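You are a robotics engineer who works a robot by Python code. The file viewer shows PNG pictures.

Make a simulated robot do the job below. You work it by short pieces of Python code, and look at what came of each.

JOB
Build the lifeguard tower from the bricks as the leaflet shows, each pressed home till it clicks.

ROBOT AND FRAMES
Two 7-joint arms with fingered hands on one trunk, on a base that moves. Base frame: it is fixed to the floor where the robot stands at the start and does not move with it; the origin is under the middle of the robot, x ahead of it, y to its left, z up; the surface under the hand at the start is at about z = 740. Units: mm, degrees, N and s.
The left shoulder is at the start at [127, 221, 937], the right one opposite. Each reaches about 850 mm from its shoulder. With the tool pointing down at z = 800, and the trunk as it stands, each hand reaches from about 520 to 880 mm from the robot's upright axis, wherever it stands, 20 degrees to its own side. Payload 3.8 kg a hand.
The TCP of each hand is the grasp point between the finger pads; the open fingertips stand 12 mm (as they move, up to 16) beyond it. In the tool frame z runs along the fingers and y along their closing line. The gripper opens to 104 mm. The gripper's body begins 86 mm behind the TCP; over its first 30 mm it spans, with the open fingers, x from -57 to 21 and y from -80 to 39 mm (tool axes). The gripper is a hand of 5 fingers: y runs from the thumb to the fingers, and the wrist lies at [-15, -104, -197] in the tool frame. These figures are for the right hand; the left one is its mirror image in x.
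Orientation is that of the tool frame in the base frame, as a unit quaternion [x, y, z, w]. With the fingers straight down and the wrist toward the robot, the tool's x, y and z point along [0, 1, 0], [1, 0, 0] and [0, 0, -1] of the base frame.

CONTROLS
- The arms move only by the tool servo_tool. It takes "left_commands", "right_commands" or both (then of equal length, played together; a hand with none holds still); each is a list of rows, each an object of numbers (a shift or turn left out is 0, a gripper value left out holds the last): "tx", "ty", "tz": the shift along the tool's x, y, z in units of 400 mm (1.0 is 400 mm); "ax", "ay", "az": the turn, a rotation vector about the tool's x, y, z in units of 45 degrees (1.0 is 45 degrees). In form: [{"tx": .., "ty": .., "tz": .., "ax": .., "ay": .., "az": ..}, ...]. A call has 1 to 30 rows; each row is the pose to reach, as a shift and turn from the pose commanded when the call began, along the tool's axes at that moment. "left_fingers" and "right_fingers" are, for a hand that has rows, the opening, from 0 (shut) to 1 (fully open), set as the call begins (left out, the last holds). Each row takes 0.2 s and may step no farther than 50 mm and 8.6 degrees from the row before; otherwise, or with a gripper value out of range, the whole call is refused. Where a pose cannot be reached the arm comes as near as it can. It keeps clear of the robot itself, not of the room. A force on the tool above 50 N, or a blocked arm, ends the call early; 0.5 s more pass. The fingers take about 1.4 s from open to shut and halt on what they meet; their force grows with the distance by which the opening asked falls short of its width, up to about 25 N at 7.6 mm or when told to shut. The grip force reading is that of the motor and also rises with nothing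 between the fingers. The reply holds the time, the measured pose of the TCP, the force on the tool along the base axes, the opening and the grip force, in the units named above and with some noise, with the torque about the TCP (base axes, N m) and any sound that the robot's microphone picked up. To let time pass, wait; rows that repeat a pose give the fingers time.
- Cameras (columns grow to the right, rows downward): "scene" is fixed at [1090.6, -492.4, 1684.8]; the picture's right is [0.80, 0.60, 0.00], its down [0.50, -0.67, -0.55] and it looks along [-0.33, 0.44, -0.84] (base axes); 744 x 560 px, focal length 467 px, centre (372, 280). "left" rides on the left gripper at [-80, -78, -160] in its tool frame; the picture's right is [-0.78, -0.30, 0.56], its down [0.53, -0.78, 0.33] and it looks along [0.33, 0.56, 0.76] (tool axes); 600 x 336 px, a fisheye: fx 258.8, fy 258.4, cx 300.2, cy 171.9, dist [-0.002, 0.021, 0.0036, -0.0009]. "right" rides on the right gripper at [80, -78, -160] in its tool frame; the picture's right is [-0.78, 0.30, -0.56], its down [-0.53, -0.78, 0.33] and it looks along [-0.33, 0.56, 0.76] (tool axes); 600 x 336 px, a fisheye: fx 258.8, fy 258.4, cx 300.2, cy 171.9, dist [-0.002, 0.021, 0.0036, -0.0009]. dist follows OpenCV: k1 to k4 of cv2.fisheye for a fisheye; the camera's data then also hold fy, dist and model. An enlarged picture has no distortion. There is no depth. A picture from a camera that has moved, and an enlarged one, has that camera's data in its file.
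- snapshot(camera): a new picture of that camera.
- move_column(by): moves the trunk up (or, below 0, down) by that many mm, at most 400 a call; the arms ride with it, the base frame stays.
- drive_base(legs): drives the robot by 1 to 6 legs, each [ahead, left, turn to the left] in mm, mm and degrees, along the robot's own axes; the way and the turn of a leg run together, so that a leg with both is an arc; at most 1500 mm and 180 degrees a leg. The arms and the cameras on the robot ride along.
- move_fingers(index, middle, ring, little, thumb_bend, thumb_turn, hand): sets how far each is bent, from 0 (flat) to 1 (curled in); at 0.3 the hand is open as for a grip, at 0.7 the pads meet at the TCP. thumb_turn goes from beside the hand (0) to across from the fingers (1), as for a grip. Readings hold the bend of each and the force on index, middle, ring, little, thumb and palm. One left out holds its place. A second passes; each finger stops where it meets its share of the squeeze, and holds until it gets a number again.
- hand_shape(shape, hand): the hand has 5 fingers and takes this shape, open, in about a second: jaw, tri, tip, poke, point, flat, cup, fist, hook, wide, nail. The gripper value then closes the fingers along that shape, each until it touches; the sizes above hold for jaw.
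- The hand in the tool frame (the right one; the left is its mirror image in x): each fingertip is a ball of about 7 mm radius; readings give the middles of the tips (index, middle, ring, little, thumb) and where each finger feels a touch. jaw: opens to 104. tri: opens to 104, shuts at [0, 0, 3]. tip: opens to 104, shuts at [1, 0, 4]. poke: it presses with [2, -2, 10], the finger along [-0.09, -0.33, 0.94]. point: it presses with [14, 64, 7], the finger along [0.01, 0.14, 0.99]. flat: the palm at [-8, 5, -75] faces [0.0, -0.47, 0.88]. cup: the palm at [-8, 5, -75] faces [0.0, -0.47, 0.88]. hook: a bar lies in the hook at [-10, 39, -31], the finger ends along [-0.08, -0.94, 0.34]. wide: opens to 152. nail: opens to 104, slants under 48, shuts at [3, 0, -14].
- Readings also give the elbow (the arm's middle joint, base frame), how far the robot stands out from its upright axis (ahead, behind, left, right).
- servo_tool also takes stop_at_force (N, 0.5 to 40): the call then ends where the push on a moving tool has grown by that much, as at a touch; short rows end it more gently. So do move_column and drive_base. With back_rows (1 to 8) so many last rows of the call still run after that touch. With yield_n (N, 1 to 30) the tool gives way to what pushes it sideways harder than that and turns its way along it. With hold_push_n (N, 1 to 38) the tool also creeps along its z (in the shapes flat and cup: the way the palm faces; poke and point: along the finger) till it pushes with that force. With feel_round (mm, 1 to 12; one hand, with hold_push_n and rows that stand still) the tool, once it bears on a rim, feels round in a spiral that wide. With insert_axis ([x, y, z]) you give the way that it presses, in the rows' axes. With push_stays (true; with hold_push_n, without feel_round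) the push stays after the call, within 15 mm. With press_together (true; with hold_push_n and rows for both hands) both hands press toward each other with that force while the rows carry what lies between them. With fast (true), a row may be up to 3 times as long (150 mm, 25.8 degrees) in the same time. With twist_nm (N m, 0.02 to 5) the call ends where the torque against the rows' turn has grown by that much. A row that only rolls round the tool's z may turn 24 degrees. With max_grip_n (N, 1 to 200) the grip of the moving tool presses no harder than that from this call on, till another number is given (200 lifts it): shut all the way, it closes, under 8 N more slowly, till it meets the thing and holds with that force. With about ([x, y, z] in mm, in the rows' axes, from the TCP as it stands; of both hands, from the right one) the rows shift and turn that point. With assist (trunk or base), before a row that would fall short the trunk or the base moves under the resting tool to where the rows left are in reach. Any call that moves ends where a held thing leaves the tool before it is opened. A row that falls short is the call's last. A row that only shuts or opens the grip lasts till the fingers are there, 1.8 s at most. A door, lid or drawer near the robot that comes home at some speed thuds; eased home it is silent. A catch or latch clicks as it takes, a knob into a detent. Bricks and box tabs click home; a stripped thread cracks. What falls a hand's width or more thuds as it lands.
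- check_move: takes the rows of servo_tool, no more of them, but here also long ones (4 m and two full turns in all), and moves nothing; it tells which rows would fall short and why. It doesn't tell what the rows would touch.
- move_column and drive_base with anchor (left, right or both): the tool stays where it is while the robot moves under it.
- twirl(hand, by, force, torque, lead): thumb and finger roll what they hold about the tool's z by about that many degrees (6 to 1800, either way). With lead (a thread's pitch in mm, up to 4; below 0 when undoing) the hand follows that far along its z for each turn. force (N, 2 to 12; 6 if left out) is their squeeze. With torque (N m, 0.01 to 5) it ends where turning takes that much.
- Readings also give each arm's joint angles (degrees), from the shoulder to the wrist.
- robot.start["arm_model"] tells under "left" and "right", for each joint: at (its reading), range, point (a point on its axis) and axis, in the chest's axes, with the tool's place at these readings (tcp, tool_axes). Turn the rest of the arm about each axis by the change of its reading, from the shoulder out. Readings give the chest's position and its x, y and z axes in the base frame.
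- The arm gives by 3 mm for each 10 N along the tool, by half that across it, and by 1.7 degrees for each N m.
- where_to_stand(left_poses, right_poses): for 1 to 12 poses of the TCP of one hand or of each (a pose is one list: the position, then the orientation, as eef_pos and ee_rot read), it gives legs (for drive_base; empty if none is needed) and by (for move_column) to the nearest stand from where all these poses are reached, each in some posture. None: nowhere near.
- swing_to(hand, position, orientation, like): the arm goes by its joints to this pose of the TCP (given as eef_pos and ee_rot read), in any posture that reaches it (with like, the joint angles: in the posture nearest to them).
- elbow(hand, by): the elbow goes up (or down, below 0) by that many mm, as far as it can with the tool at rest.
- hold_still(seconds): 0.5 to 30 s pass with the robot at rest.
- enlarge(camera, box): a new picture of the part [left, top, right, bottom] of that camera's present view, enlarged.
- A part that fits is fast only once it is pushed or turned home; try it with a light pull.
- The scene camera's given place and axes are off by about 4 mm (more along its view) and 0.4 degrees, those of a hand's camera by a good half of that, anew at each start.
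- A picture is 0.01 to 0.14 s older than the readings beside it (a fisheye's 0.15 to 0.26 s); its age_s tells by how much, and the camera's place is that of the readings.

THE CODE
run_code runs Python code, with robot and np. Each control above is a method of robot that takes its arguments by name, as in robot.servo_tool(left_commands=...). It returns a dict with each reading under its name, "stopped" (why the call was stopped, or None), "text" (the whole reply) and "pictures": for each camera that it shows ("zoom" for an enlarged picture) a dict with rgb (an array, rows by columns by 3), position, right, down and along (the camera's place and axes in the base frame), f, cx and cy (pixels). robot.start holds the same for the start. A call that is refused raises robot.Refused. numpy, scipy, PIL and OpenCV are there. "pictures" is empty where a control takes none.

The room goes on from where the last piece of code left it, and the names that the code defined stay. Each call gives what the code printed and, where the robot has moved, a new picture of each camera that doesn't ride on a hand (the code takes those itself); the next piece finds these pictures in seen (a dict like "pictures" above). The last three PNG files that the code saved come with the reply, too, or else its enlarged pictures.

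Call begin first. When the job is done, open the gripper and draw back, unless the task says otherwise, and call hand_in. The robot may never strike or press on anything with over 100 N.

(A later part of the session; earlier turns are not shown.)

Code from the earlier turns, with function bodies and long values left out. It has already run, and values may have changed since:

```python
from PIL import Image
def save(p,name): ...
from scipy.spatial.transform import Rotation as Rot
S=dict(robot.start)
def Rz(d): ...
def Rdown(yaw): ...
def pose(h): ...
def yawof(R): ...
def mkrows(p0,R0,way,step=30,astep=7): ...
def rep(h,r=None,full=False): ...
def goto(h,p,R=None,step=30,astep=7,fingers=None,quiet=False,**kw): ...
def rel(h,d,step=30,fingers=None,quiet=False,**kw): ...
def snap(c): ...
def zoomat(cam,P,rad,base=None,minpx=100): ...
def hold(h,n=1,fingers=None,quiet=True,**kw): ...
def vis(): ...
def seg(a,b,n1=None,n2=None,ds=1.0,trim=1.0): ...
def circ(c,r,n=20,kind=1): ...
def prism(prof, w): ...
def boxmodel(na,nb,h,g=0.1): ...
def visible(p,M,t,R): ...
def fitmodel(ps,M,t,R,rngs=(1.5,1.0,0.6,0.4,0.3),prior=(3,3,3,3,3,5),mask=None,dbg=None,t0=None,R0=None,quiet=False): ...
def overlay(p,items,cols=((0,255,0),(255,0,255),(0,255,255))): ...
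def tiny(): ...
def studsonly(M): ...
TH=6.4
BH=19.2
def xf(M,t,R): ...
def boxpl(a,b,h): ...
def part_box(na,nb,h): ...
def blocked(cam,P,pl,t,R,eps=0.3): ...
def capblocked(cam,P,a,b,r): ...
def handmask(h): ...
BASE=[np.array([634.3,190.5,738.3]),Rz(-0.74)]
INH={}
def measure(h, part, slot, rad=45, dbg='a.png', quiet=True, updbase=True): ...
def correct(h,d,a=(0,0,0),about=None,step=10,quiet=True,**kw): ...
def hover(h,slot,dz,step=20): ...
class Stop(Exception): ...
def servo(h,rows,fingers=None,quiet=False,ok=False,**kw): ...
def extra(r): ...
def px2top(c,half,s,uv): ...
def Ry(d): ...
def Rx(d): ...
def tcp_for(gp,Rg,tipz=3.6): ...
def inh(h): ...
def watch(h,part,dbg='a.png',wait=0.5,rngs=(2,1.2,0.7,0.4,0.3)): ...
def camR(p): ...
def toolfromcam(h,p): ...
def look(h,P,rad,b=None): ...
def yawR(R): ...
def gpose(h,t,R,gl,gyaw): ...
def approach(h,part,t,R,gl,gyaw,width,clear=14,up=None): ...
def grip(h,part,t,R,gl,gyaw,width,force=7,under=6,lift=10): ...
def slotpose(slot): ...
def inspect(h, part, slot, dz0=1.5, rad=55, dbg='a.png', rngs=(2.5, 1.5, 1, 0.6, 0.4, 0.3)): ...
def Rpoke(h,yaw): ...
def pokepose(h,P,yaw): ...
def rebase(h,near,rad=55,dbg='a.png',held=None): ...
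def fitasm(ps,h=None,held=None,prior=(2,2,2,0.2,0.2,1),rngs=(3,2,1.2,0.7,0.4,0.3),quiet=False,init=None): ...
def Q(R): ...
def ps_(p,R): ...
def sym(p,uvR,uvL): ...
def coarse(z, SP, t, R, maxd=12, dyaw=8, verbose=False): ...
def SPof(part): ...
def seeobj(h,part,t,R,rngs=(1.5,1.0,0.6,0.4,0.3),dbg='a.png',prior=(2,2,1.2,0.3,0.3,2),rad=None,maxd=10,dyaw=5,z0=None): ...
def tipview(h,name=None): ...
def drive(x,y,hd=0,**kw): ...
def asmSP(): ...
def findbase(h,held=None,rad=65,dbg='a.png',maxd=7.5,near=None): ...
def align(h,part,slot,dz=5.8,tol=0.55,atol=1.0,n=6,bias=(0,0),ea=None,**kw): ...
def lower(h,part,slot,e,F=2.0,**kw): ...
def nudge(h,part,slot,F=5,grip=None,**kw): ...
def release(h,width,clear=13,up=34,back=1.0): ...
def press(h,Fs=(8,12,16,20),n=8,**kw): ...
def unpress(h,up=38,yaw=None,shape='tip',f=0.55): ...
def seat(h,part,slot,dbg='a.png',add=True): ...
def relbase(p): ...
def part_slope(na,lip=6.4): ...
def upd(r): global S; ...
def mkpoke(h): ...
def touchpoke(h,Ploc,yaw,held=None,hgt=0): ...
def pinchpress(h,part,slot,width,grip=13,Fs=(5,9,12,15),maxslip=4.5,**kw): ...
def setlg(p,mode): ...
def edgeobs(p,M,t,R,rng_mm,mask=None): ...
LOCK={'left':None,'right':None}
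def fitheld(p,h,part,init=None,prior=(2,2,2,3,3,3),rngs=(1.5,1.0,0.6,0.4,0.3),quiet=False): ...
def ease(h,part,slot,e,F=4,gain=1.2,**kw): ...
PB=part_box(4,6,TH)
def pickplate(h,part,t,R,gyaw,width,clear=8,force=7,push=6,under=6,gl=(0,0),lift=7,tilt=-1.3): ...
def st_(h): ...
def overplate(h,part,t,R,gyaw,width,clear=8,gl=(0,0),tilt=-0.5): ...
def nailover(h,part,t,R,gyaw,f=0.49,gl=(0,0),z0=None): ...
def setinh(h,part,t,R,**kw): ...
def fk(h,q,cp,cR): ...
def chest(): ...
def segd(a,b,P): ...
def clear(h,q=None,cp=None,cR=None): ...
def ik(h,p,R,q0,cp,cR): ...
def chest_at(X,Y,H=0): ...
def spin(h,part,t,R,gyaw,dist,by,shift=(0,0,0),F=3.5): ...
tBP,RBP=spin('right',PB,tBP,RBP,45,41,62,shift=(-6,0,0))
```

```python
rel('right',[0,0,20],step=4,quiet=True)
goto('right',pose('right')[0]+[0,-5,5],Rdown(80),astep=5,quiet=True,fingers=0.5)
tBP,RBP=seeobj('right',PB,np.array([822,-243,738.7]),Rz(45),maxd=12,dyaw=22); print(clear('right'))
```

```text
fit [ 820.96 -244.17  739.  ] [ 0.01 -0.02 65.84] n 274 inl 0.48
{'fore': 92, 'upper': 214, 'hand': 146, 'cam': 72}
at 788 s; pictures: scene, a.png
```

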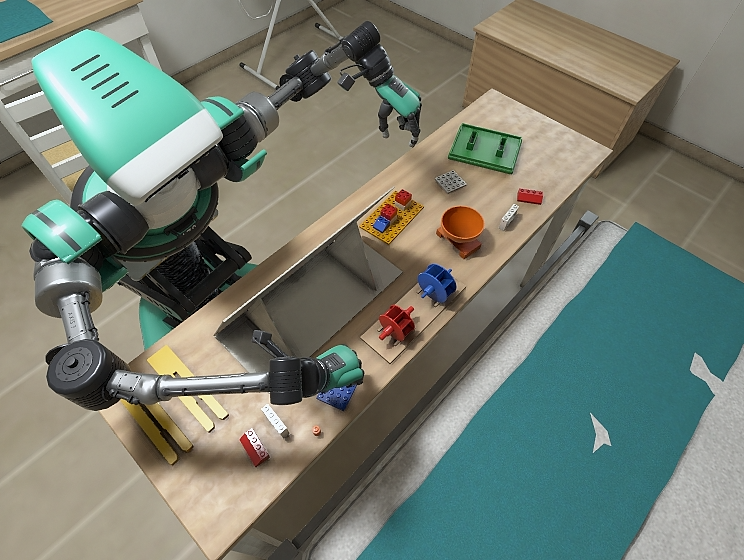

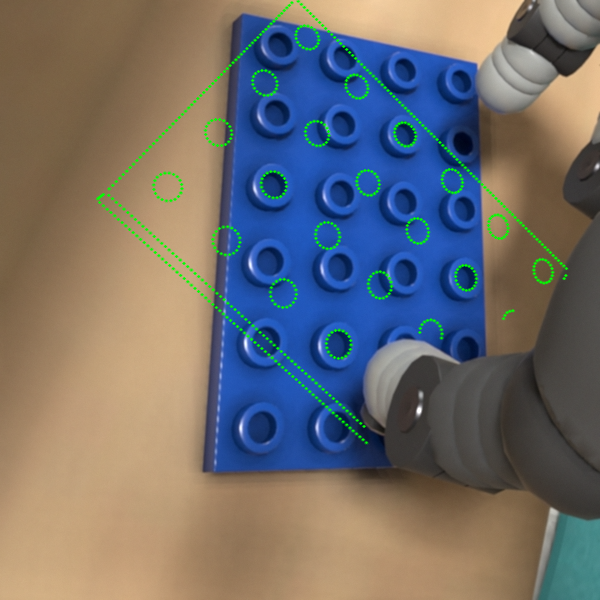

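```python
tBP,RBP=seeobj('right',PB,np.array([822,-243,738.7]),Rz(10),maxd=10,dyaw=12,dbg='b.png')
hold('right',4,0.9); print(S['right_fingertips'])
p,Rg=gpose('right',tBP,RBP,[0,0,8.5],38); goto('right',p+[0,0,18],Rg,step=8,astep=4,quiet=True); print(clear('right'),yawof(Rg))
tBP,RBP=seeobj('right',PB,tBP,RBP,maxd=6,dbg='a.png'); p,Rg=gpose('right',tBP,RBP,[0,0,8.5],38)
goto('right',p+[0,0,12],Rg,step=3,quiet=True)
r_=rel('right',[0,0,-16],step=1.2,stop_at_force=1.5,quiet=True); print(st_('right'),pose('right')[0]-p)
```

```text
fit [ 821.04 -244.2   738.75] [ 0.04 -0.02 12.75] n 763 inl 0.82
[[-0.1, 54.1, 3.2], [-8.1, -3.5, -46.7], [-25.1, -6.8, -55.3], [-36.4, -9.1, -61.2], [0.5, -55.2, 1.3]]
{'fore': 67, 'upper': 246, 'hand': 99, 'cam': 59} 50.747211886814775
  fit [ 821.3  -244.18  739.31] [-0.03 -0.12 12.85] n 669 inl 0.82
right pos [ 820.5 -243.9  750.3] yaw 50.85 tilt [-0.22 -0.29] F [0.2, -0.2, 0.8] M [-0.03, 0.01, 0.0] gap 94.6 grip 0.2 ["stopped in row 14 (right hand): the force on the tool changed by as much as was asked; the commanded pose now lies on the row's line, as far along as the tool got"]
[820.5, -243.9, 750.3] ff [1.1, 1.0] touch [[-0.7, 53.6, 9.2], [0.6, -55.0, 9.3]] tips [-0.1, 54.1, 3.2] [0.2, -54.3, 2.8] [-0.8   0.28 -1.81]
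at 797 s; pictures: scene, b.png, a.png
```

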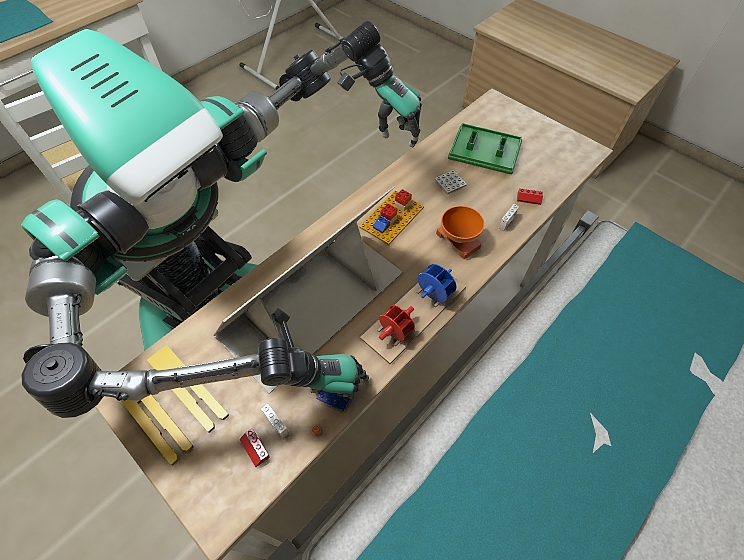

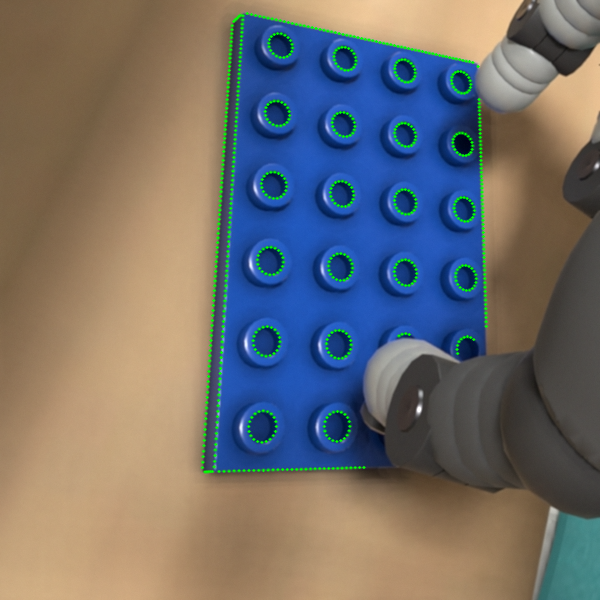

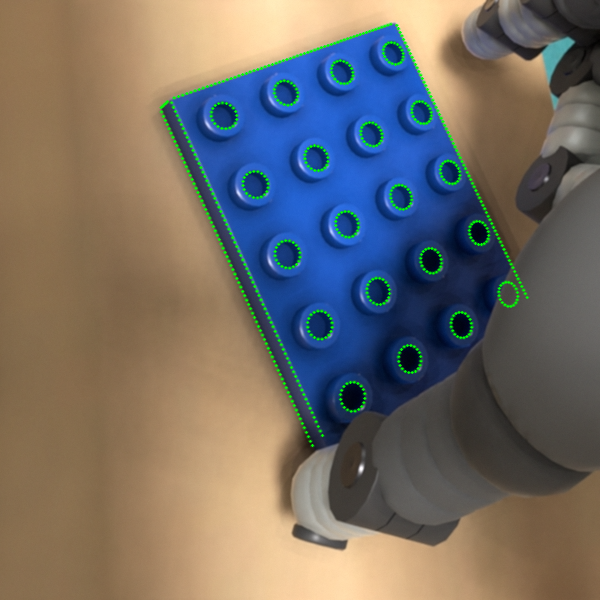

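```python
rel('right',[0,0,1.3],step=1,quiet=True)
p0,R0=pose('right'); r_=goto('right',p0,Rdown(111),astep=2.5,stop_at_force=5,ok=True); print(st_('right'),clear('right'))
goto('right',pose('right')[0],Rdown(yawof(pose('right')[1])-6),astep=3,quiet=True,ok=True)
rel('right',[0,0,28],step=5,quiet=True,ok=True)
goto('right',pose('right')[0],Rdown(70),astep=5,quiet=True)
tBP,RBP=seeobj('right',PB,np.array([821,-244,738.7]),Rz(62),maxd=10,dyaw=14); print(clear('right'))
```

```text
right pos [ 820.  -244.7  751.9] yaw 111.20 tilt [ 0.25 -0.07] F [0.0, 0.4, -0.5] M [-0.05, 0.0, 0.01] gap 93.0 grip 0.1 []
[820.0, -244.7, 751.9] ff [0.0, 0.0] touch [] tips [-0.1, 54.2, 4.2] [0.2, -54.7, 2.4] {'fore': 83, 'upper': 136, 'hand': 203, 'cam': 132}
  fit [ 819.05 -244.27  737.85] [ 0.08  0.3  67.7 ] n 741 inl 0.83
{'fore': 84, 'upper': 228, 'hand': 127, 'cam': 65}
at 809 s; pictures: scene, a.png
```

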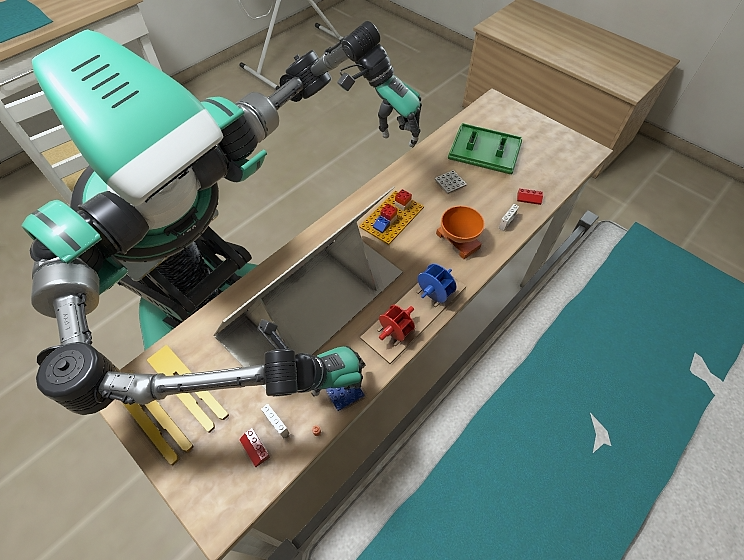

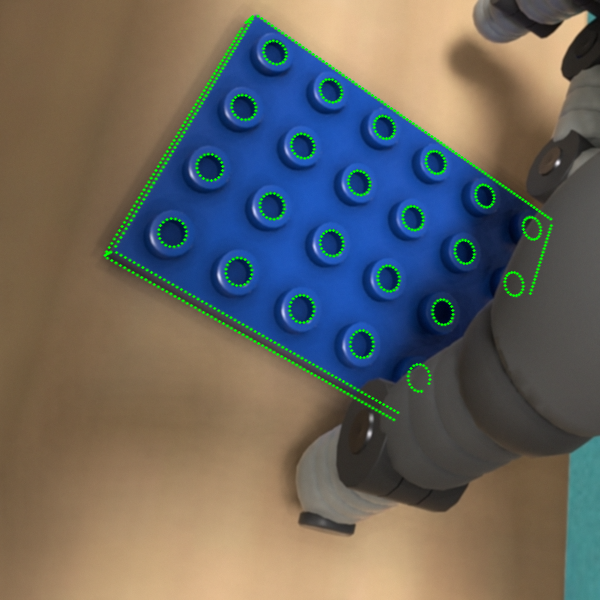

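```python
upd(robot.hand_shape(shape='nail',hand='right'))
t,R=nailover('right',PB,tBP,RBP,0)
hold('right',5,hold_push_n=3); print(st_('right'))
hold('right',10,0.38,max_grip_n=5,hold_push_n=3); print(st_('right'))
hold('right',6,hold_push_n=3); print(st_('right'))
t,R=setinh('right',PB,t,R)
rel('right',[0,0,5],step=2.5,quiet=True); print(st_('right'))
rel('right',[0,0,6],step=3,quiet=True)
for i in range(3):
    watch('right',PB,wait=3); print('   ',[x for x in S['right_touch'] if x])
```

```text
fit [ 819.96 -243.74  737.5 ] [-0.05  0.16 67.66] n 661 inl 0.84
  fit [ 819.32 -242.42  739.21] [-0.1   0.09 67.64] n 639 inl 0.86
  err [-0.14 -0.82 -6.99]
  fit [ 818.85 -242.81  738.94] [-0.06  0.15 67.76] n 639 inl 0.87
  err [ 0.78  0.33 -5.8 ]
  fit [ 819.27 -244.54  737.06] [-0.07  0.14 67.68] n 651 inl 0.84
  err [-1.29 -0.07 -6.08]
  fit [ 819.57 -243.71  739.42] [-0.05  0.08 67.69] n 643 inl 0.84
  err [-0.23 -0.38 -7.37]
right pos [ 820.4 -243.1  742.8] yaw 67.52 tilt [ 0.07 -0.25] F [-1.1, -0.7, 0.8] M [0.01, 0.02, 0.01] gap 50.0 grip 0.0 ["stopped in row 12 (right hand): the force on the tool changed by as much as was asked; the commanded pose now lies on the row's line, as far along as the tool got"]
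[820.4, -243.1, 742.8] ff [1.5, 0.0] touch [[4.1, 30.3, -4.0]] tips [1.1, 31.9, -12.1] [1.2, -33.1, -12.7] [ 0.07  0.6  -1.72]
[820.5, -242.8, 743.2] ff [2.6, 0.0] touch [[3.7, 30.7, -4.7]] tips [0.0, 31.9, -12.2] [1.6, -34.2, -13.3]
[820.8, -243.6, 740.1] ff [6.9, 7.7] touch [[1.0, 27.4, -7.3], [1.8, -26.2, -8.3]] tips [1.2, 30.8, -13.5] [1.2, -31.2, -13.6]
[820.9, -243.6, 740.1] ff [6.9, 7.8] touch [[0.7, 28.2, -7.0], [2.2, -26.3, -7.0]] tips [1.1, 31.2, -13.2] [1.2, -31.2, -13.6]
  fit [ 820.03 -242.73  739.21] [-0.16 -0.02 65.59] n 604 inl 0.86
[821.3, -244.3, 743.5] ff [6.5, 6.5] touch [[1.2, 27.5, -6.6], [3.1, -26.3, -6.4]] tips [1.1, 31.2, -13.2] [1.2, -31.2, -13.6]
inhand [1.75 1.01 1.87] [-0.45 -0.56 -0.08] world [ 819.37 -241.64  747.74] [-0.5  -0.35 66.17] gap 46.1 ff [6.6, 0.0, 0.0, 0.1, 6.5, 0.1]
    [[0.7, 28.3, -7.2], [2.9, -26.1, -6.9]]
inhand [1.73 0.93 1.71] [-0.48 -0.6  -0.07] world [ 819.25 -241.72  747.8 ] [-0.54 -0.39 66.16] gap 46.1 ff [6.7, 0.0, 0.1, 0.0, 6.5, 0.1]
    [[1.3, 27.5, -7.1], [3.5, -25.6, -7.6]]
inhand [1.74 0.99 1.79] [-0.47 -0.58 -0.08] world [ 819.37 -241.67  747.72] [-0.52 -0.38 66.17] gap 46.1 ff [6.6, 0.0, 0.1, 0.0, 6.6, 0.1]
    [[1.1, 27.0, -7.2], [3.1, -25.7, -7.4]]
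at 838 s; pictures: scene, a.png
```

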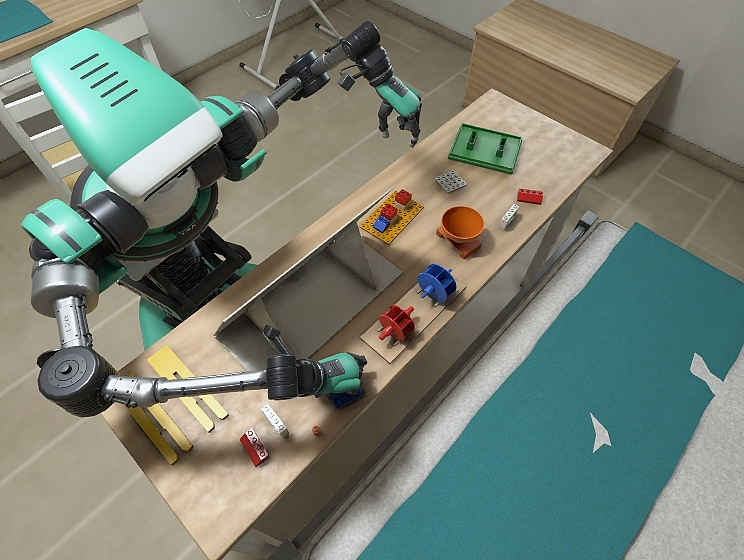

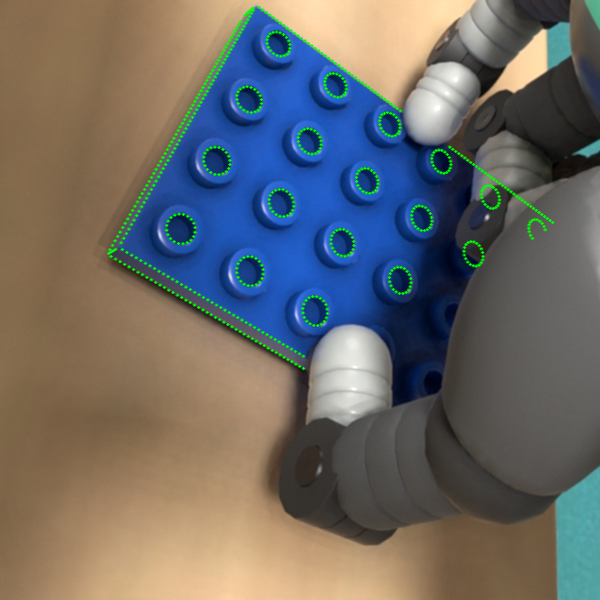

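```python
rel('right',[0,-20,50],step=8,quiet=True); print(clear('right'))
goto('right',[800,-480,802],pose('right')[1],step=15,quiet=True); print(clear('right'),S['right_elbow'])
goto('right',[700,-520,795],Rdown(30),step=12,astep=4,quiet=True)
goto('right',[625,-520,790],Rdown(0),step=12,astep=4,quiet=True); print(clear('right'),S['right_elbow'],S['right_joint angles'])
watch('right',PB)
drive(-5,-125); rep('right'); print(clear('right'))
watch('right',PB)
```

```text
{'fore': 91, 'upper': 244, 'hand': 122, 'cam': 55}
{'fore': 254, 'upper': 310, 'hand': 235, 'cam': 184} [454.2, -648.2, 949.8]
{'fore': 232, 'upper': 325, 'hand': 198, 'cam': 131} [245.1, -704.6, 936.9] [119.1, 102.5, -82.9, 138.7, 75.2, -68.8, 39.9]
inhand [1.64 0.8  1.76] [-0.15 -1.09 -0.13] world [ 627.52 -516.2   789.82] [-0.64 -0.27 -1.74] gap 46.1 ff [7.8, 0.1, 0.0, 0.1, 7.5, 0.1]
base [-5.2, -128.1, 0.2] [] None
right pos [ 469.5 -456.8  791.5] yaw -0.32 tilt [ 0.08 -0.08] F [0.8, -0.2, 0.3] M [-0.01, 0.0, 0.03] gap 46.1 grip 5.1 
{'fore': 297, 'upper': 452, 'hand': 196, 'cam': 226}
inhand [1.62 0.86 1.85] [-0.2  -1.11 -0.14] world [ 470.05 -454.33  788.22] [-0.68 -0.17 -2.  ] gap 46.1 ff [7.7, 0.0, 0.0, 0.0, 7.5, 0.0]
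at 851 s; pictures: scene, a.png
```

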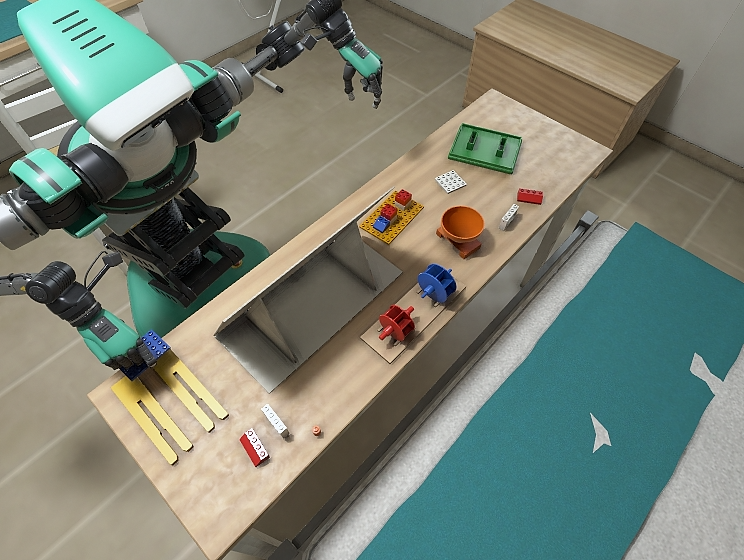

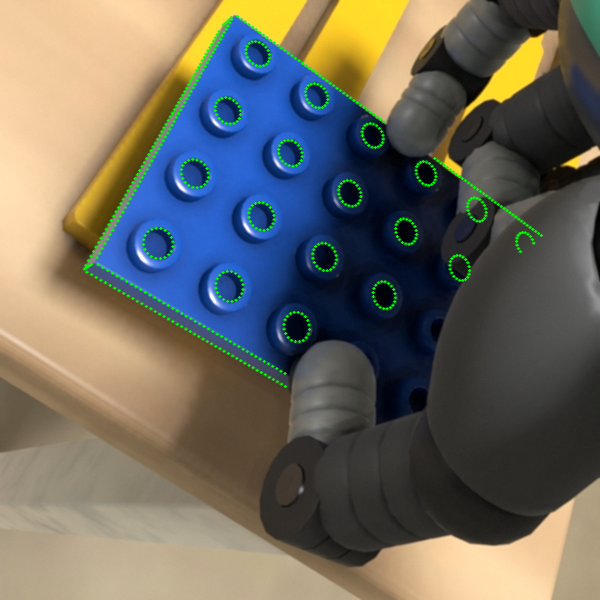

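```python
drive(55,470); rep('right'); print(clear('right'))
watch('right',PB,dbg=None)
slotB=(np.array([0,16,TH+2*BH]),np.eye(3))
goto('right',[545,212,822],Rdown(0),step=12,quiet=True)
findbase('right',PB,dbg='b.png',rad=75)
hover('right',slotB,22,step=10)
LOCK['right']=None
e,a,c=measure('right',PB,slotB,rad=70,quiet=False)
```

```text
base [55.1, 481.1, 0.2] [] None
right pos [529.8 150.8 791.3] yaw -0.08 tilt [ 0.16 -0.  ] F [0.3, -0.5, 0.5] M [0.0, -0.02, -0.02] gap 46.1 grip 4.8 
{'fore': 256, 'upper': 452, 'hand': 133, 'cam': 254}
inhand [1.63 0.96 1.91] [-0.37 -0.96 -0.25] world [531.5  153.83 787.86] [-0.54 -0.45 -1.73] gap 46.1 ff [7.9, 0.1, 0.0, 0.0, 7.6, 0.0]
  fit [637.49 196.77 738.98] [ 0.04 -0.16 -0.06] n 979 inl 0.66
right pos [637.  211.6 808.4] yaw 1.46 tilt [0.49 0.01] F [0.3, -1.2, 0.1] M [0.0, 0.03, 0.03] gap 46.1 grip 5.1 []
  fit [637.22 212.17 806.29] [-0.17 -0.07 -0.16] n 605 inl 0.85
  fit [636.53 195.44 738.05] [ 0.25 -0.1   0.12] n 1009 inl 0.62
offset [ 0.8   0.93 23.37] angles [-0.42  0.03 -0.28] base [636.53 195.44 738.05] 0.12 inhand [1.63 0.95 2.  ]
at 861 s; pictures: scene, b.png, a.png
```

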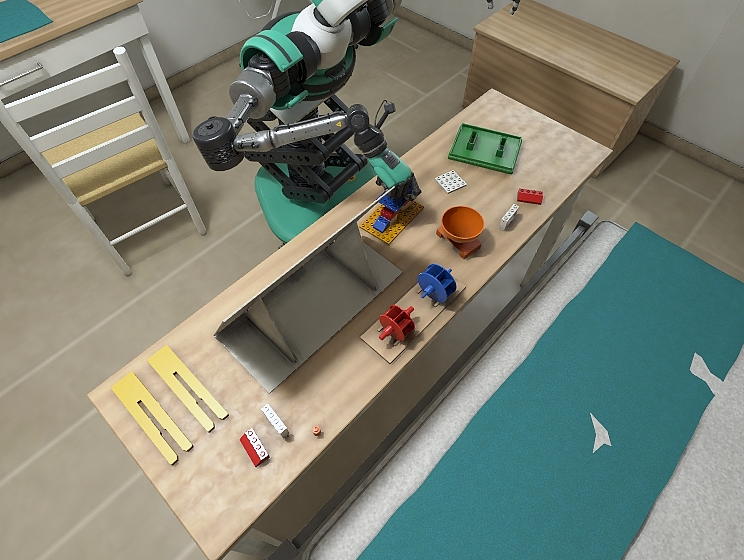

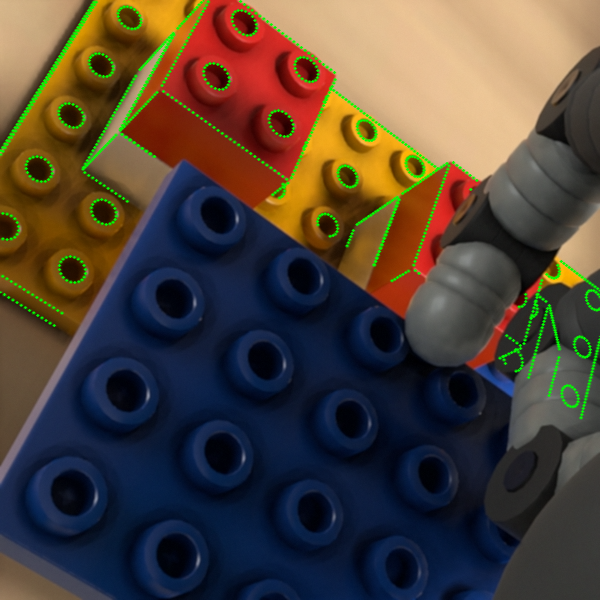

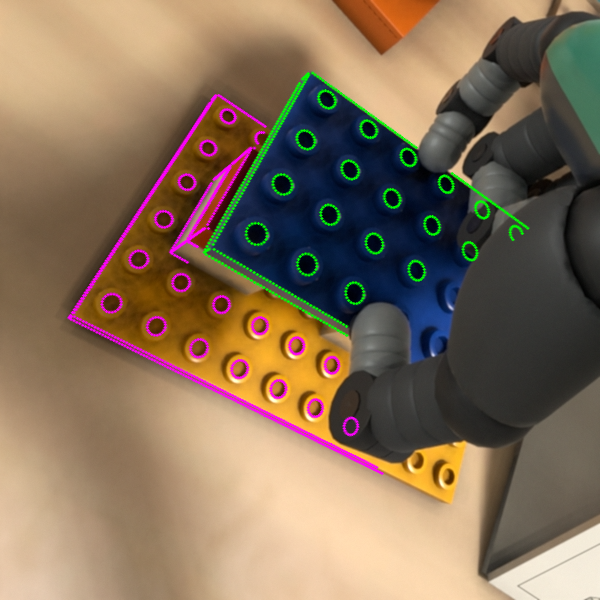

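```python
def measure(h,part,slot,rad=45,dbg='a.png',quiet=True,updbase=True,near=None):
    upd(robot.hold_still(seconds=0.5))
    p0,R0=pose(h); b=snap(h); c=p0+R0@INH[h][0]
    z1=look(h,c+[0,0,part['h']/2],max(25,np.abs(part['M'][:,:2]).max()*1.2),b)
    z2=look(h,c+[0,0,-5] if near is None else BASE[0]+near,rad+15,b)
    M1,t1,R1=fitheld(z1,h,part,quiet=quiet)
    M2,t2,R2=fitasm(z2,h,(part,t1,R1),quiet=quiet)
    if updbase: BASE[0],BASE[1]=t2,R2
    ts=t2+R2@slot[0]; Rs=R2@slot[1]
    e=t1-ts; a=np.degrees(Rot.from_matrix(R1@Rs.T).as_rotvec())
    if dbg: Image.fromarray(overlay(z2,[(M1,t1,R1),(M2,t2,R2)])).save(dbg)
    print('offset',e,'angles',a,'base',t2,'%.2f'%np.degrees(np.arctan2(R2[1,0],R2[0,0])),'inhand',INH[h][0])
    return e,a,t1
kwB=dict(near=np.array([-12,28,15.]),rad=48)
rel('right',[-0.8,-0.9,-14],step=4,quiet=True)
e,a,c=align('right',PB,slotB,tol=0.5,atol=0.6,**kwB)
e,a,c=lower('right',PB,slotB,e,**kwB)
```

```text
offset [-0.68  0.84 10.31] angles [ 0.19  0.4  -0.19] base [636.16 197.14 738.34] 0.03 inhand [1.62 0.87 1.85]
offset [-0.48 -0.19  5.03] angles [-0.35  0.18 -0.2 ] base [637.68 196.06 739.09] 0.10 inhand [1.61 0.98 2.04]
right pos [636.8 209.5 788.8] yaw 1.62 tilt [0.49 0.01] F [-0.4, 1.1, 0.5] M [-0.01, 0.0, 0.02] gap 45.8 grip 5.2 ["stopped in row 6 (right hand): the force on the tool changed by as much as was asked; the commanded pose now lies on the row's line, as far along as the tool got"]
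offset [ 0.21 -0.31  3.15] angles [0.   0.02 0.09] base [636.63 197.1  739.01] -0.22 inhand [1.59 0.98 1.97]
at 866 s; pictures: scene, a.png
```

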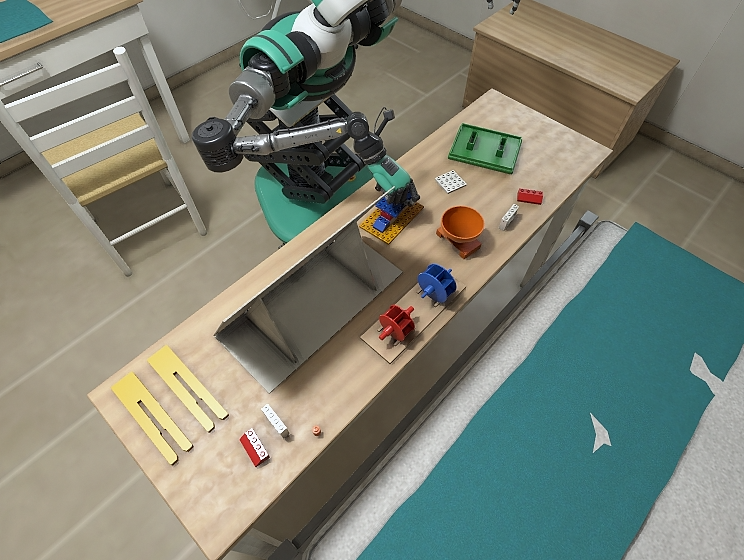

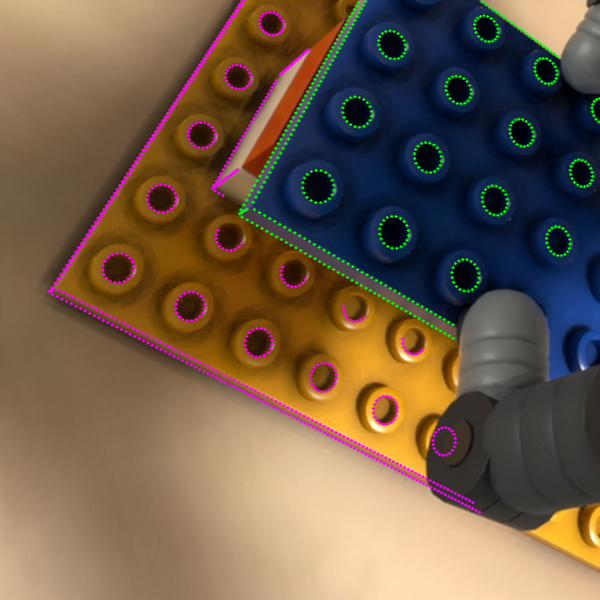

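```python
def nailpress(h,part,slot,Fs,**kw):
    for F in Fs:
        r=hold(h,8,hold_push_n=F,yield_n=1.0,quiet=True); print('  F',F,S[h+'_contact_force'],S[h+'_moment'],st_(h),extra(r))
        p0,R0=pose(h); ts,Rs=slotpose(slot)
        e,a,c=measure(h,part,slot,**kw)
        if 'click' in r['text']: return True
        if np.abs(e[:2]).max()>1.2 or np.abs(a).max()>2.5: break
    return False
ok=nailpress('right',PB,slotB,(5,9,13,17),**kwB); print(ok)
```

```text
F 5 [-0.8, -0.7, 4.8] [0.04, 0.0, -0.01] [635.6, 210.4, 789.0] ff [9.1, 10.0] touch [[0.8, 27.5, -7.0], [3.1, -26.3, -6.8]] tips [1.1, 31.2, -13.2] [1.2, -31.2, -13.6] []
offset [ 0.15 -0.1   3.19] angles [-0.22  0.01  0.04] base [636.62 197.19 738.88] -0.20 inhand [1.53 0.98 1.62]
  F 9 [-0.5, -1.2, 8.2] [0.07, 0.01, -0.03] [634.2, 210.4, 787.9] ff [11.2, 13.2] touch [[1.6, 27.8, -7.3], [2.6, -25.0, -7.1]] tips [1.1, 31.2, -13.2] [1.1, -31.2, -15.0] []
offset [ 0.22 -0.09  2.8 ] angles [-0.27 -0.09  0.07] base [635.49 196.25 739.11] -0.15 inhand [1.51 1.29 1.08]
  F 13 [-1.1, -0.4, 12.6] [0.0, -0.01, -0.02] [635.3, 209.0, 787.3] ff [13.8, 16.2] touch [[0.7, 28.4, -8.5], [1.5, -26.7, -6.7]] tips [1.3, 30.9, -15.0] [1.1, -31.2, -15.0] []
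offset [ 0.14 -0.13  2.79] angles [-0.25 -0.73  0.08] base [637.04 196.01 738.37] -0.17 inhand [1.62 1.41 0.69]
  F 17 [-0.3, -0.7, 15.4] [0.05, -0.02, -0.03] [635.0, 210.7, 786.5] ff [17.3, 17.0] touch [[2.1, 27.8, -8.4], [1.9, -26.6, -7.2]] tips [1.6, 31.7, -15.2] [0.7, -29.6, -15.7] []
offset [ 0.25 -0.39  1.4 ] angles [ 0.21 -1.42  0.12] base [637.03 197.56 738.17] -0.25 inhand [1.59 1.64 0.36]
False
at 875 s; pictures: scene, a.png
```

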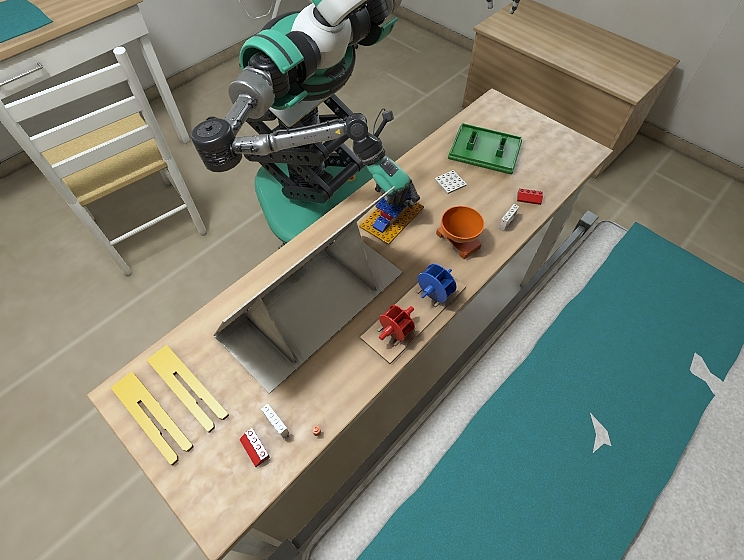

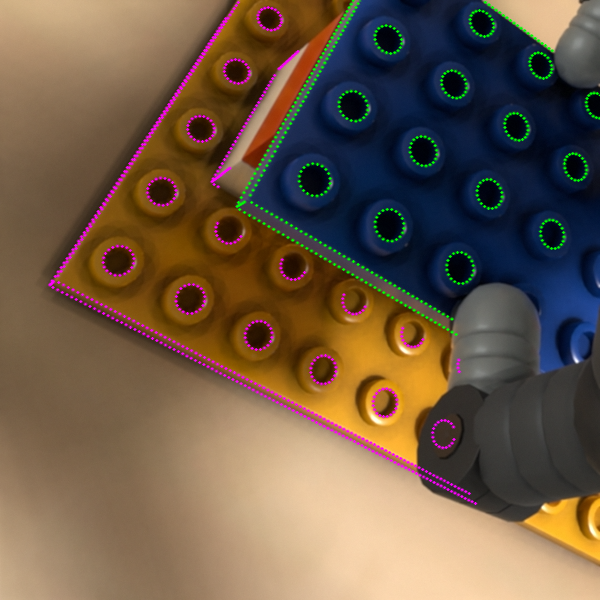

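```python
ok=nailpress('right',PB,slotB,(20,23,26),**kwB); print(ok)
```

```text
F 20 [-1.3, 0.6, 19.8] [0.06, 0.09, -0.02] [634.9, 210.4, 784.5] ff [18.6, 20.6] touch [[1.6, 27.4, -7.9], [0.3, -24.8, -7.0]] tips [1.6, 31.7, -15.2] [0.7, -29.6, -15.7] []
offset [ 0.18 -0.1   0.47] angles [-0.29 -1.52  0.12] base [636.33 196.12 739.18] -0.24 inhand [1.6  1.76 0.04]
  F 23 [-2.4, -0.7, 23.6] [0.0, 0.11, -0.04] [634.8, 210.5, 784.4] ff [19.4, 24.4] touch [[1.9, 28.8, -7.8], [-0.3, -25.4, -7.5]] tips [1.6, 31.7, -15.2] [0.7, -29.6, -15.7] []
offset [ 0.23 -0.1   0.23] angles [-0.24 -1.22  0.07] base [636.33 196.13 739.25] -0.23 inhand [1.58 1.96 0.1 ]
  F 26 [-1.4, -0.9, 25.6] [0.0, 0.14, -0.06] [634.4, 210.5, 784.2] ff [20.6, 25.9] touch [[2.1, 28.6, -7.8], [-0.1, -24.8, -7.1]] tips [1.6, 31.7, -15.2] [0.7, -29.6, -15.7] []
offset [ 0.27 -0.11  0.06] angles [-0.24 -1.12  0.06] base [635.44 195.77 738.25] -0.21 inhand [ 1.54  2.31 -0.11]
False
at 882 s; pictures: scene, a.png
```

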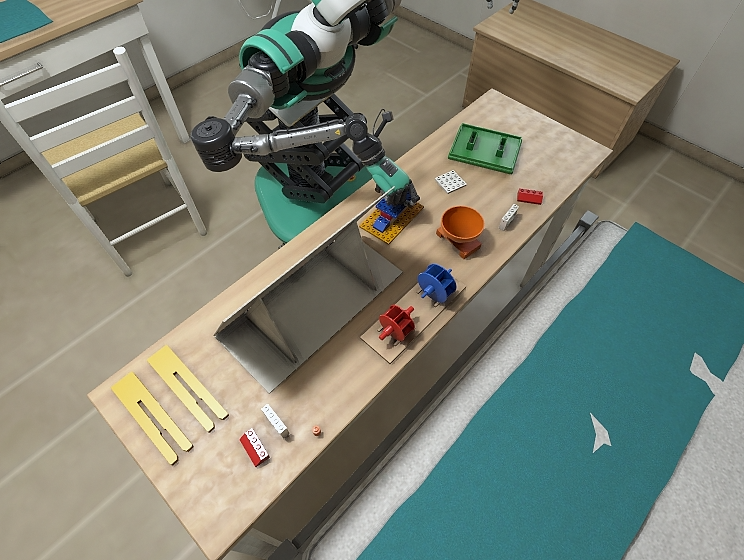

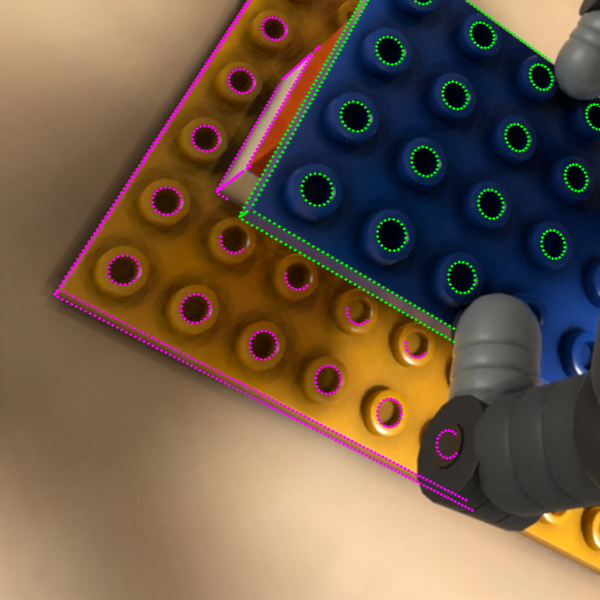

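```python
for k in range(3):
    p0,R0=pose('right'); rows=mkrows(p0,R0,[(p0,Ry(1.2)@R0)],1,0.3); rows+=rows[-1:]*4
    r_=servo('right',rows,hold_push_n=23,quiet=True); print(S['right_contact_force'],S['right_moment'],st_('right'),extra(r_))
    e,a,c=measure('right',PB,slotB,**kwB)
    if 'click' in r_['text']: break
```

```text
[-0.3, 0.2, 23.0] [-0.01, 0.06, -0.03] [634.6, 210.5, 784.1] ff [20.8, 24.2] touch [[1.8, 28.8, -8.0], [0.3, -25.0, -7.2]] tips [1.6, 31.7, -15.2] [0.7, -29.6, -15.7] []
offset [ 0.22 -0.12 -0.06] angles [-0.23 -0.42  0.06] base [636.92 195.83 737.83] -0.16 inhand [1.62 2.21 0.04]
[-1.2, -1.0, 22.2] [0.05, -0.01, -0.06] [634.9, 210.3, 784.4] ff [21.4, 24.1] touch [[2.7, 28.2, -10.4], [0.5, -24.5, -7.1]] tips [1.1, 31.1, -16.5] [0.7, -29.6, -15.7] []
offset [ 0.16 -0.27 -0.28] angles [-0.11  0.1   0.11] base [636.48 197.03 738.3 ] -0.13 inhand [ 1.68  2.04 -0.18]
[1.4, -0.3, 23.4] [0.05, -0.17, -0.07] [635.1, 210.4, 784.2] ff [25.1, 23.4] touch [[3.4, 27.6, -9.0], [-0.2, -26.5, -6.8]] tips [1.1, 31.1, -16.5] [1.1, -32.1, -14.9] []
offset [ 0.29 -0.14 -0.44] angles [-0.28  0.13  0.12] base [636.69 196.95 738.07] -0.15 inhand [ 1.73  1.69 -0.35]
at 889 s; pictures: scene, a.png
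```

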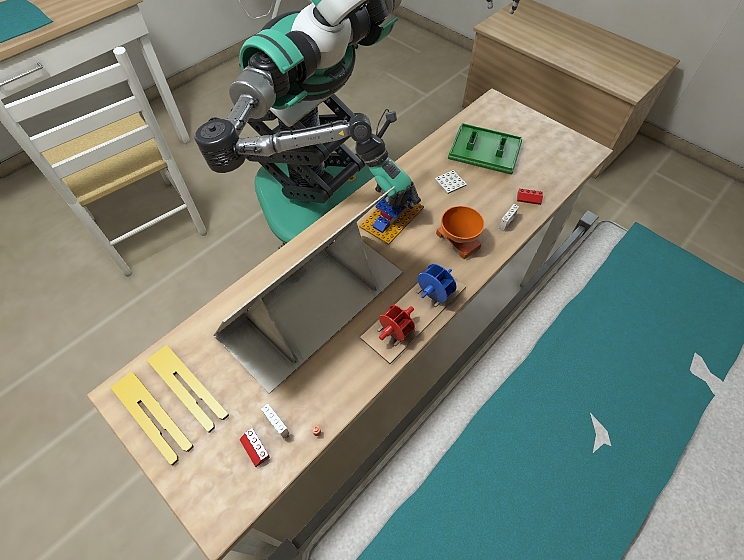

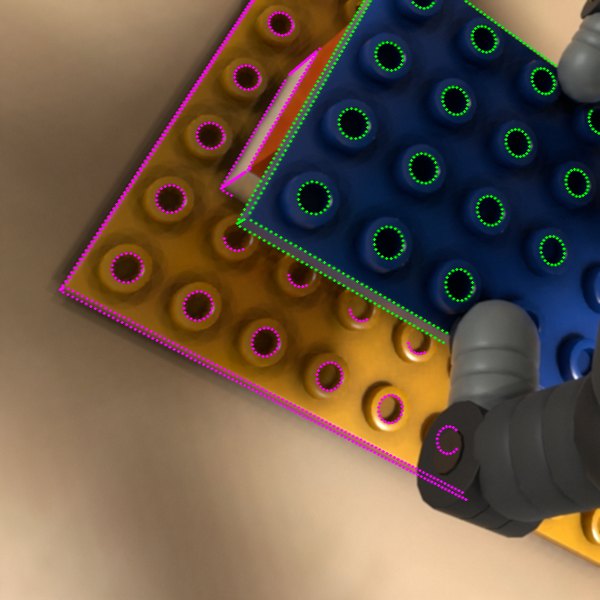

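```python
HEARD=[]
def upd(r):
    global S
    for k in ('left_touch','right_touch','left_mean force','right_mean force'): S.pop(k,None)
    for k,v in r.items():
        if k!='pictures': S[k]=v
    for ln in r.get('text','').split('\n'):
        if 'heard' in ln: HEARD.append((r.get('t'),ln)); print('   >>>',r.get('t'),ln)
    return r
p0,R0=pose('right'); rows=mkrows(p0,R0,[(p0,Ry(-0.8)@R0)],1,0.3); rows+=rows[-1:]*7
r_=servo('right',rows,hold_push_n=30,quiet=True); print(S['right_contact_force'],S['right_moment'],st_('right'),extra(r_))
e,a,c=measure('right',PB,slotB,**kwB)
import os; print(os.listdir('.')[:5],len(os.listdir('.')))
```

```text
[0.7, -1.6, 29.6] [0.03, 0.01, -0.06] [634.5, 210.5, 784.1] ff [25.4, 29.0] touch [[3.5, 29.2, -9.5], [-0.1, -24.8, -6.3]] tips [1.1, 31.1, -16.5] [1.5, -30.3, -14.7] []
offset [ 0.25 -0.1  -0.31] angles [-0.27  0.05  0.13] base [635.88 196.32 738.57] -0.10 inhand [ 1.64  2.25 -0.4 ]
['now.json', '.link', 'r.png', 't.png', '.new'] 13
at 892 s; pictures: scene, a.png
```

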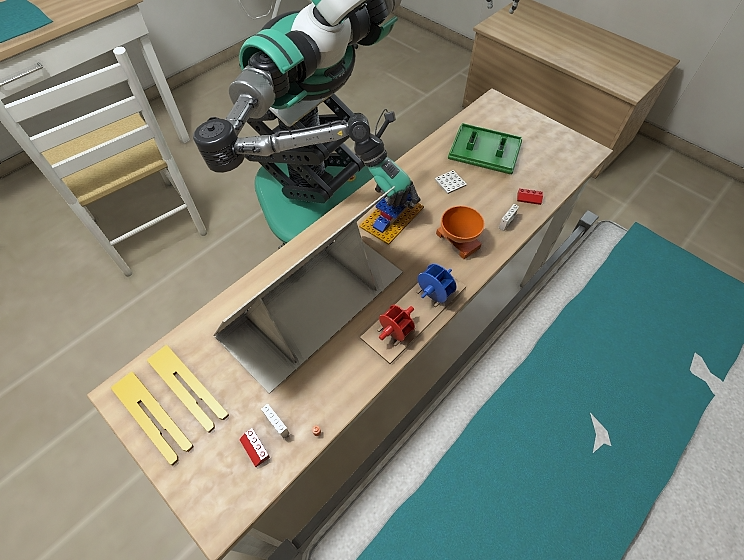

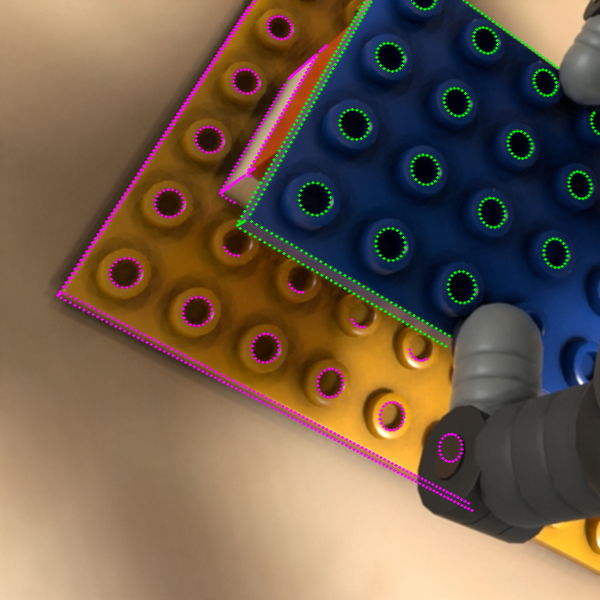

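```python
for i in range(8):
    rel('right',[0,0,1.8],step=1,quiet=True); upd(robot.hold_still(seconds=0.5)); f=S['right_mean force']; print(f,S['right_eef_pos'])
    if f[2]<0.3: break
e,a,c=measure('right',PB,slotB,**kwB)
rel('right',[0,0,3.0],step=1,quiet=True); upd(robot.hold_still(seconds=0.5)); print(S['right_mean force'],S['right_eef_pos'])
e,a,c=measure('right',PB,slotB,**kwB)
save(zoomat('scene',BASE[0]+[0,0,20],20),'b.png')
```

```text
[1.71, -1.01, 26.21] [634.5, 210.5, 784.2]
[1.6, -0.89, 22.87] [634.5, 210.5, 784.2]
[1.48, -0.81, 19.11] [634.8, 210.4, 784.3]
[1.63, -0.07, 17.42] [634.7, 210.4, 784.3]
[2.09, -0.14, 14.02] [634.8, 210.4, 784.4]
[2.4, 0.38, 12.59] [634.8, 210.4, 784.5]
[2.5, 0.76, 7.81] [634.7, 210.3, 784.9]
[1.84, 0.62, 6.39] [634.3, 210.1, 784.7]
offset [ 0.15 -0.37 -0.53] angles [0.01 0.18 0.06] base [635.44 197.21 738.58] -0.00 inhand [1.78 1.23 0.47]
[0.76, 0.24, 2.75] [633.9, 209.2, 784.4]
offset [ 0.19 -0.14 -0.36] angles [-0.18  0.29  0.07] base [634.27 196.19 739.4 ] 0.30 inhand [1.73 1.04 1.04]
at 903 s; pictures: scene, a.png, b.png
```

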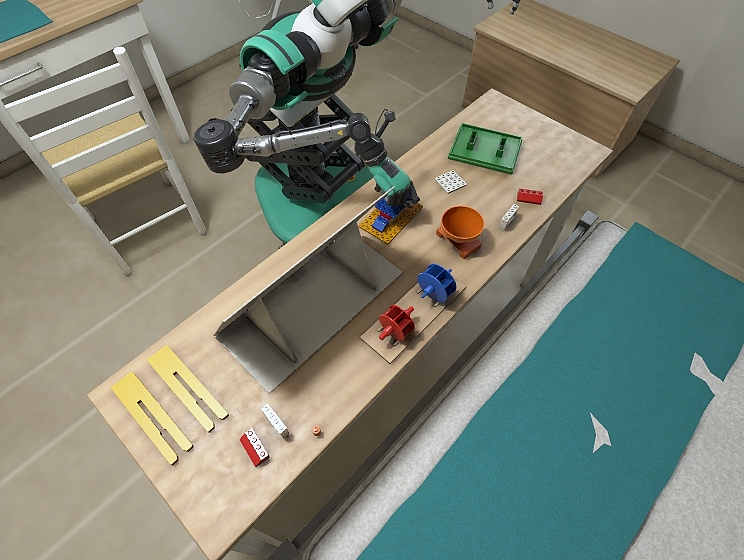

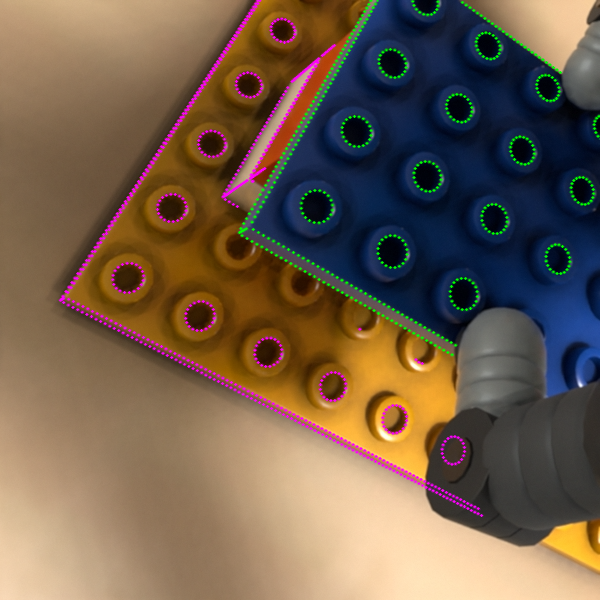

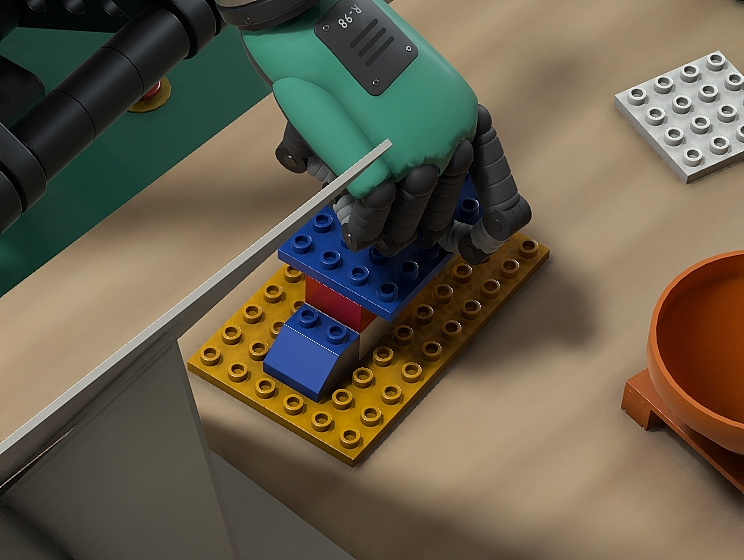

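```python
for i in range(3):
    rel('right',[0,0,1.6],step=1,quiet=True,ok=True); upd(robot.hold_still(seconds=0.5)); print(S['right_mean force'],S['right_eef_pos'])
e,a,c=measure('right',PB,slotB,updbase=False,**kwB)
print(c)
rel('right',[0,0,-7],step=0.8,stop_at_force=2,quiet=True)
e,a,c=measure('right',PB,slotB,**kwB)
```

```text
[-0.22, 0.47, 2.11] [632.3, 209.7, 785.4]
[0.15, 0.07, 0.56] [633.5, 208.7, 786.6]
[-0.04, 0.13, -0.59] [631.8, 209.5, 786.9]
offset [ 0.8  -0.21 -0.79] angles [-0.15  1.36  0.04] base [633.73 195.81 739.72] 0.33 inhand [1.62 0.81 1.51]
[634.6  211.55 783.75]
right pos [632.4 209.8 786. ] yaw 1.63 tilt [0.53 2.68] F [0.3, 0.3, 1.3] M [-0.01, -0.11, -0.02] gap 48.4 grip 5.5 ["stopped in row 6 (right hand): the force on the tool changed by as much as was asked; the commanded pose now lies on the row's line, as far along as the tool got"]
offset [ 0.44 -0.16 -0.49] angles [-0.21  0.74  0.06] base [632.76 195.95 739.32] 0.03 inhand [1.89 0.49 1.41]
at 909 s; pictures: scene, a.png
```

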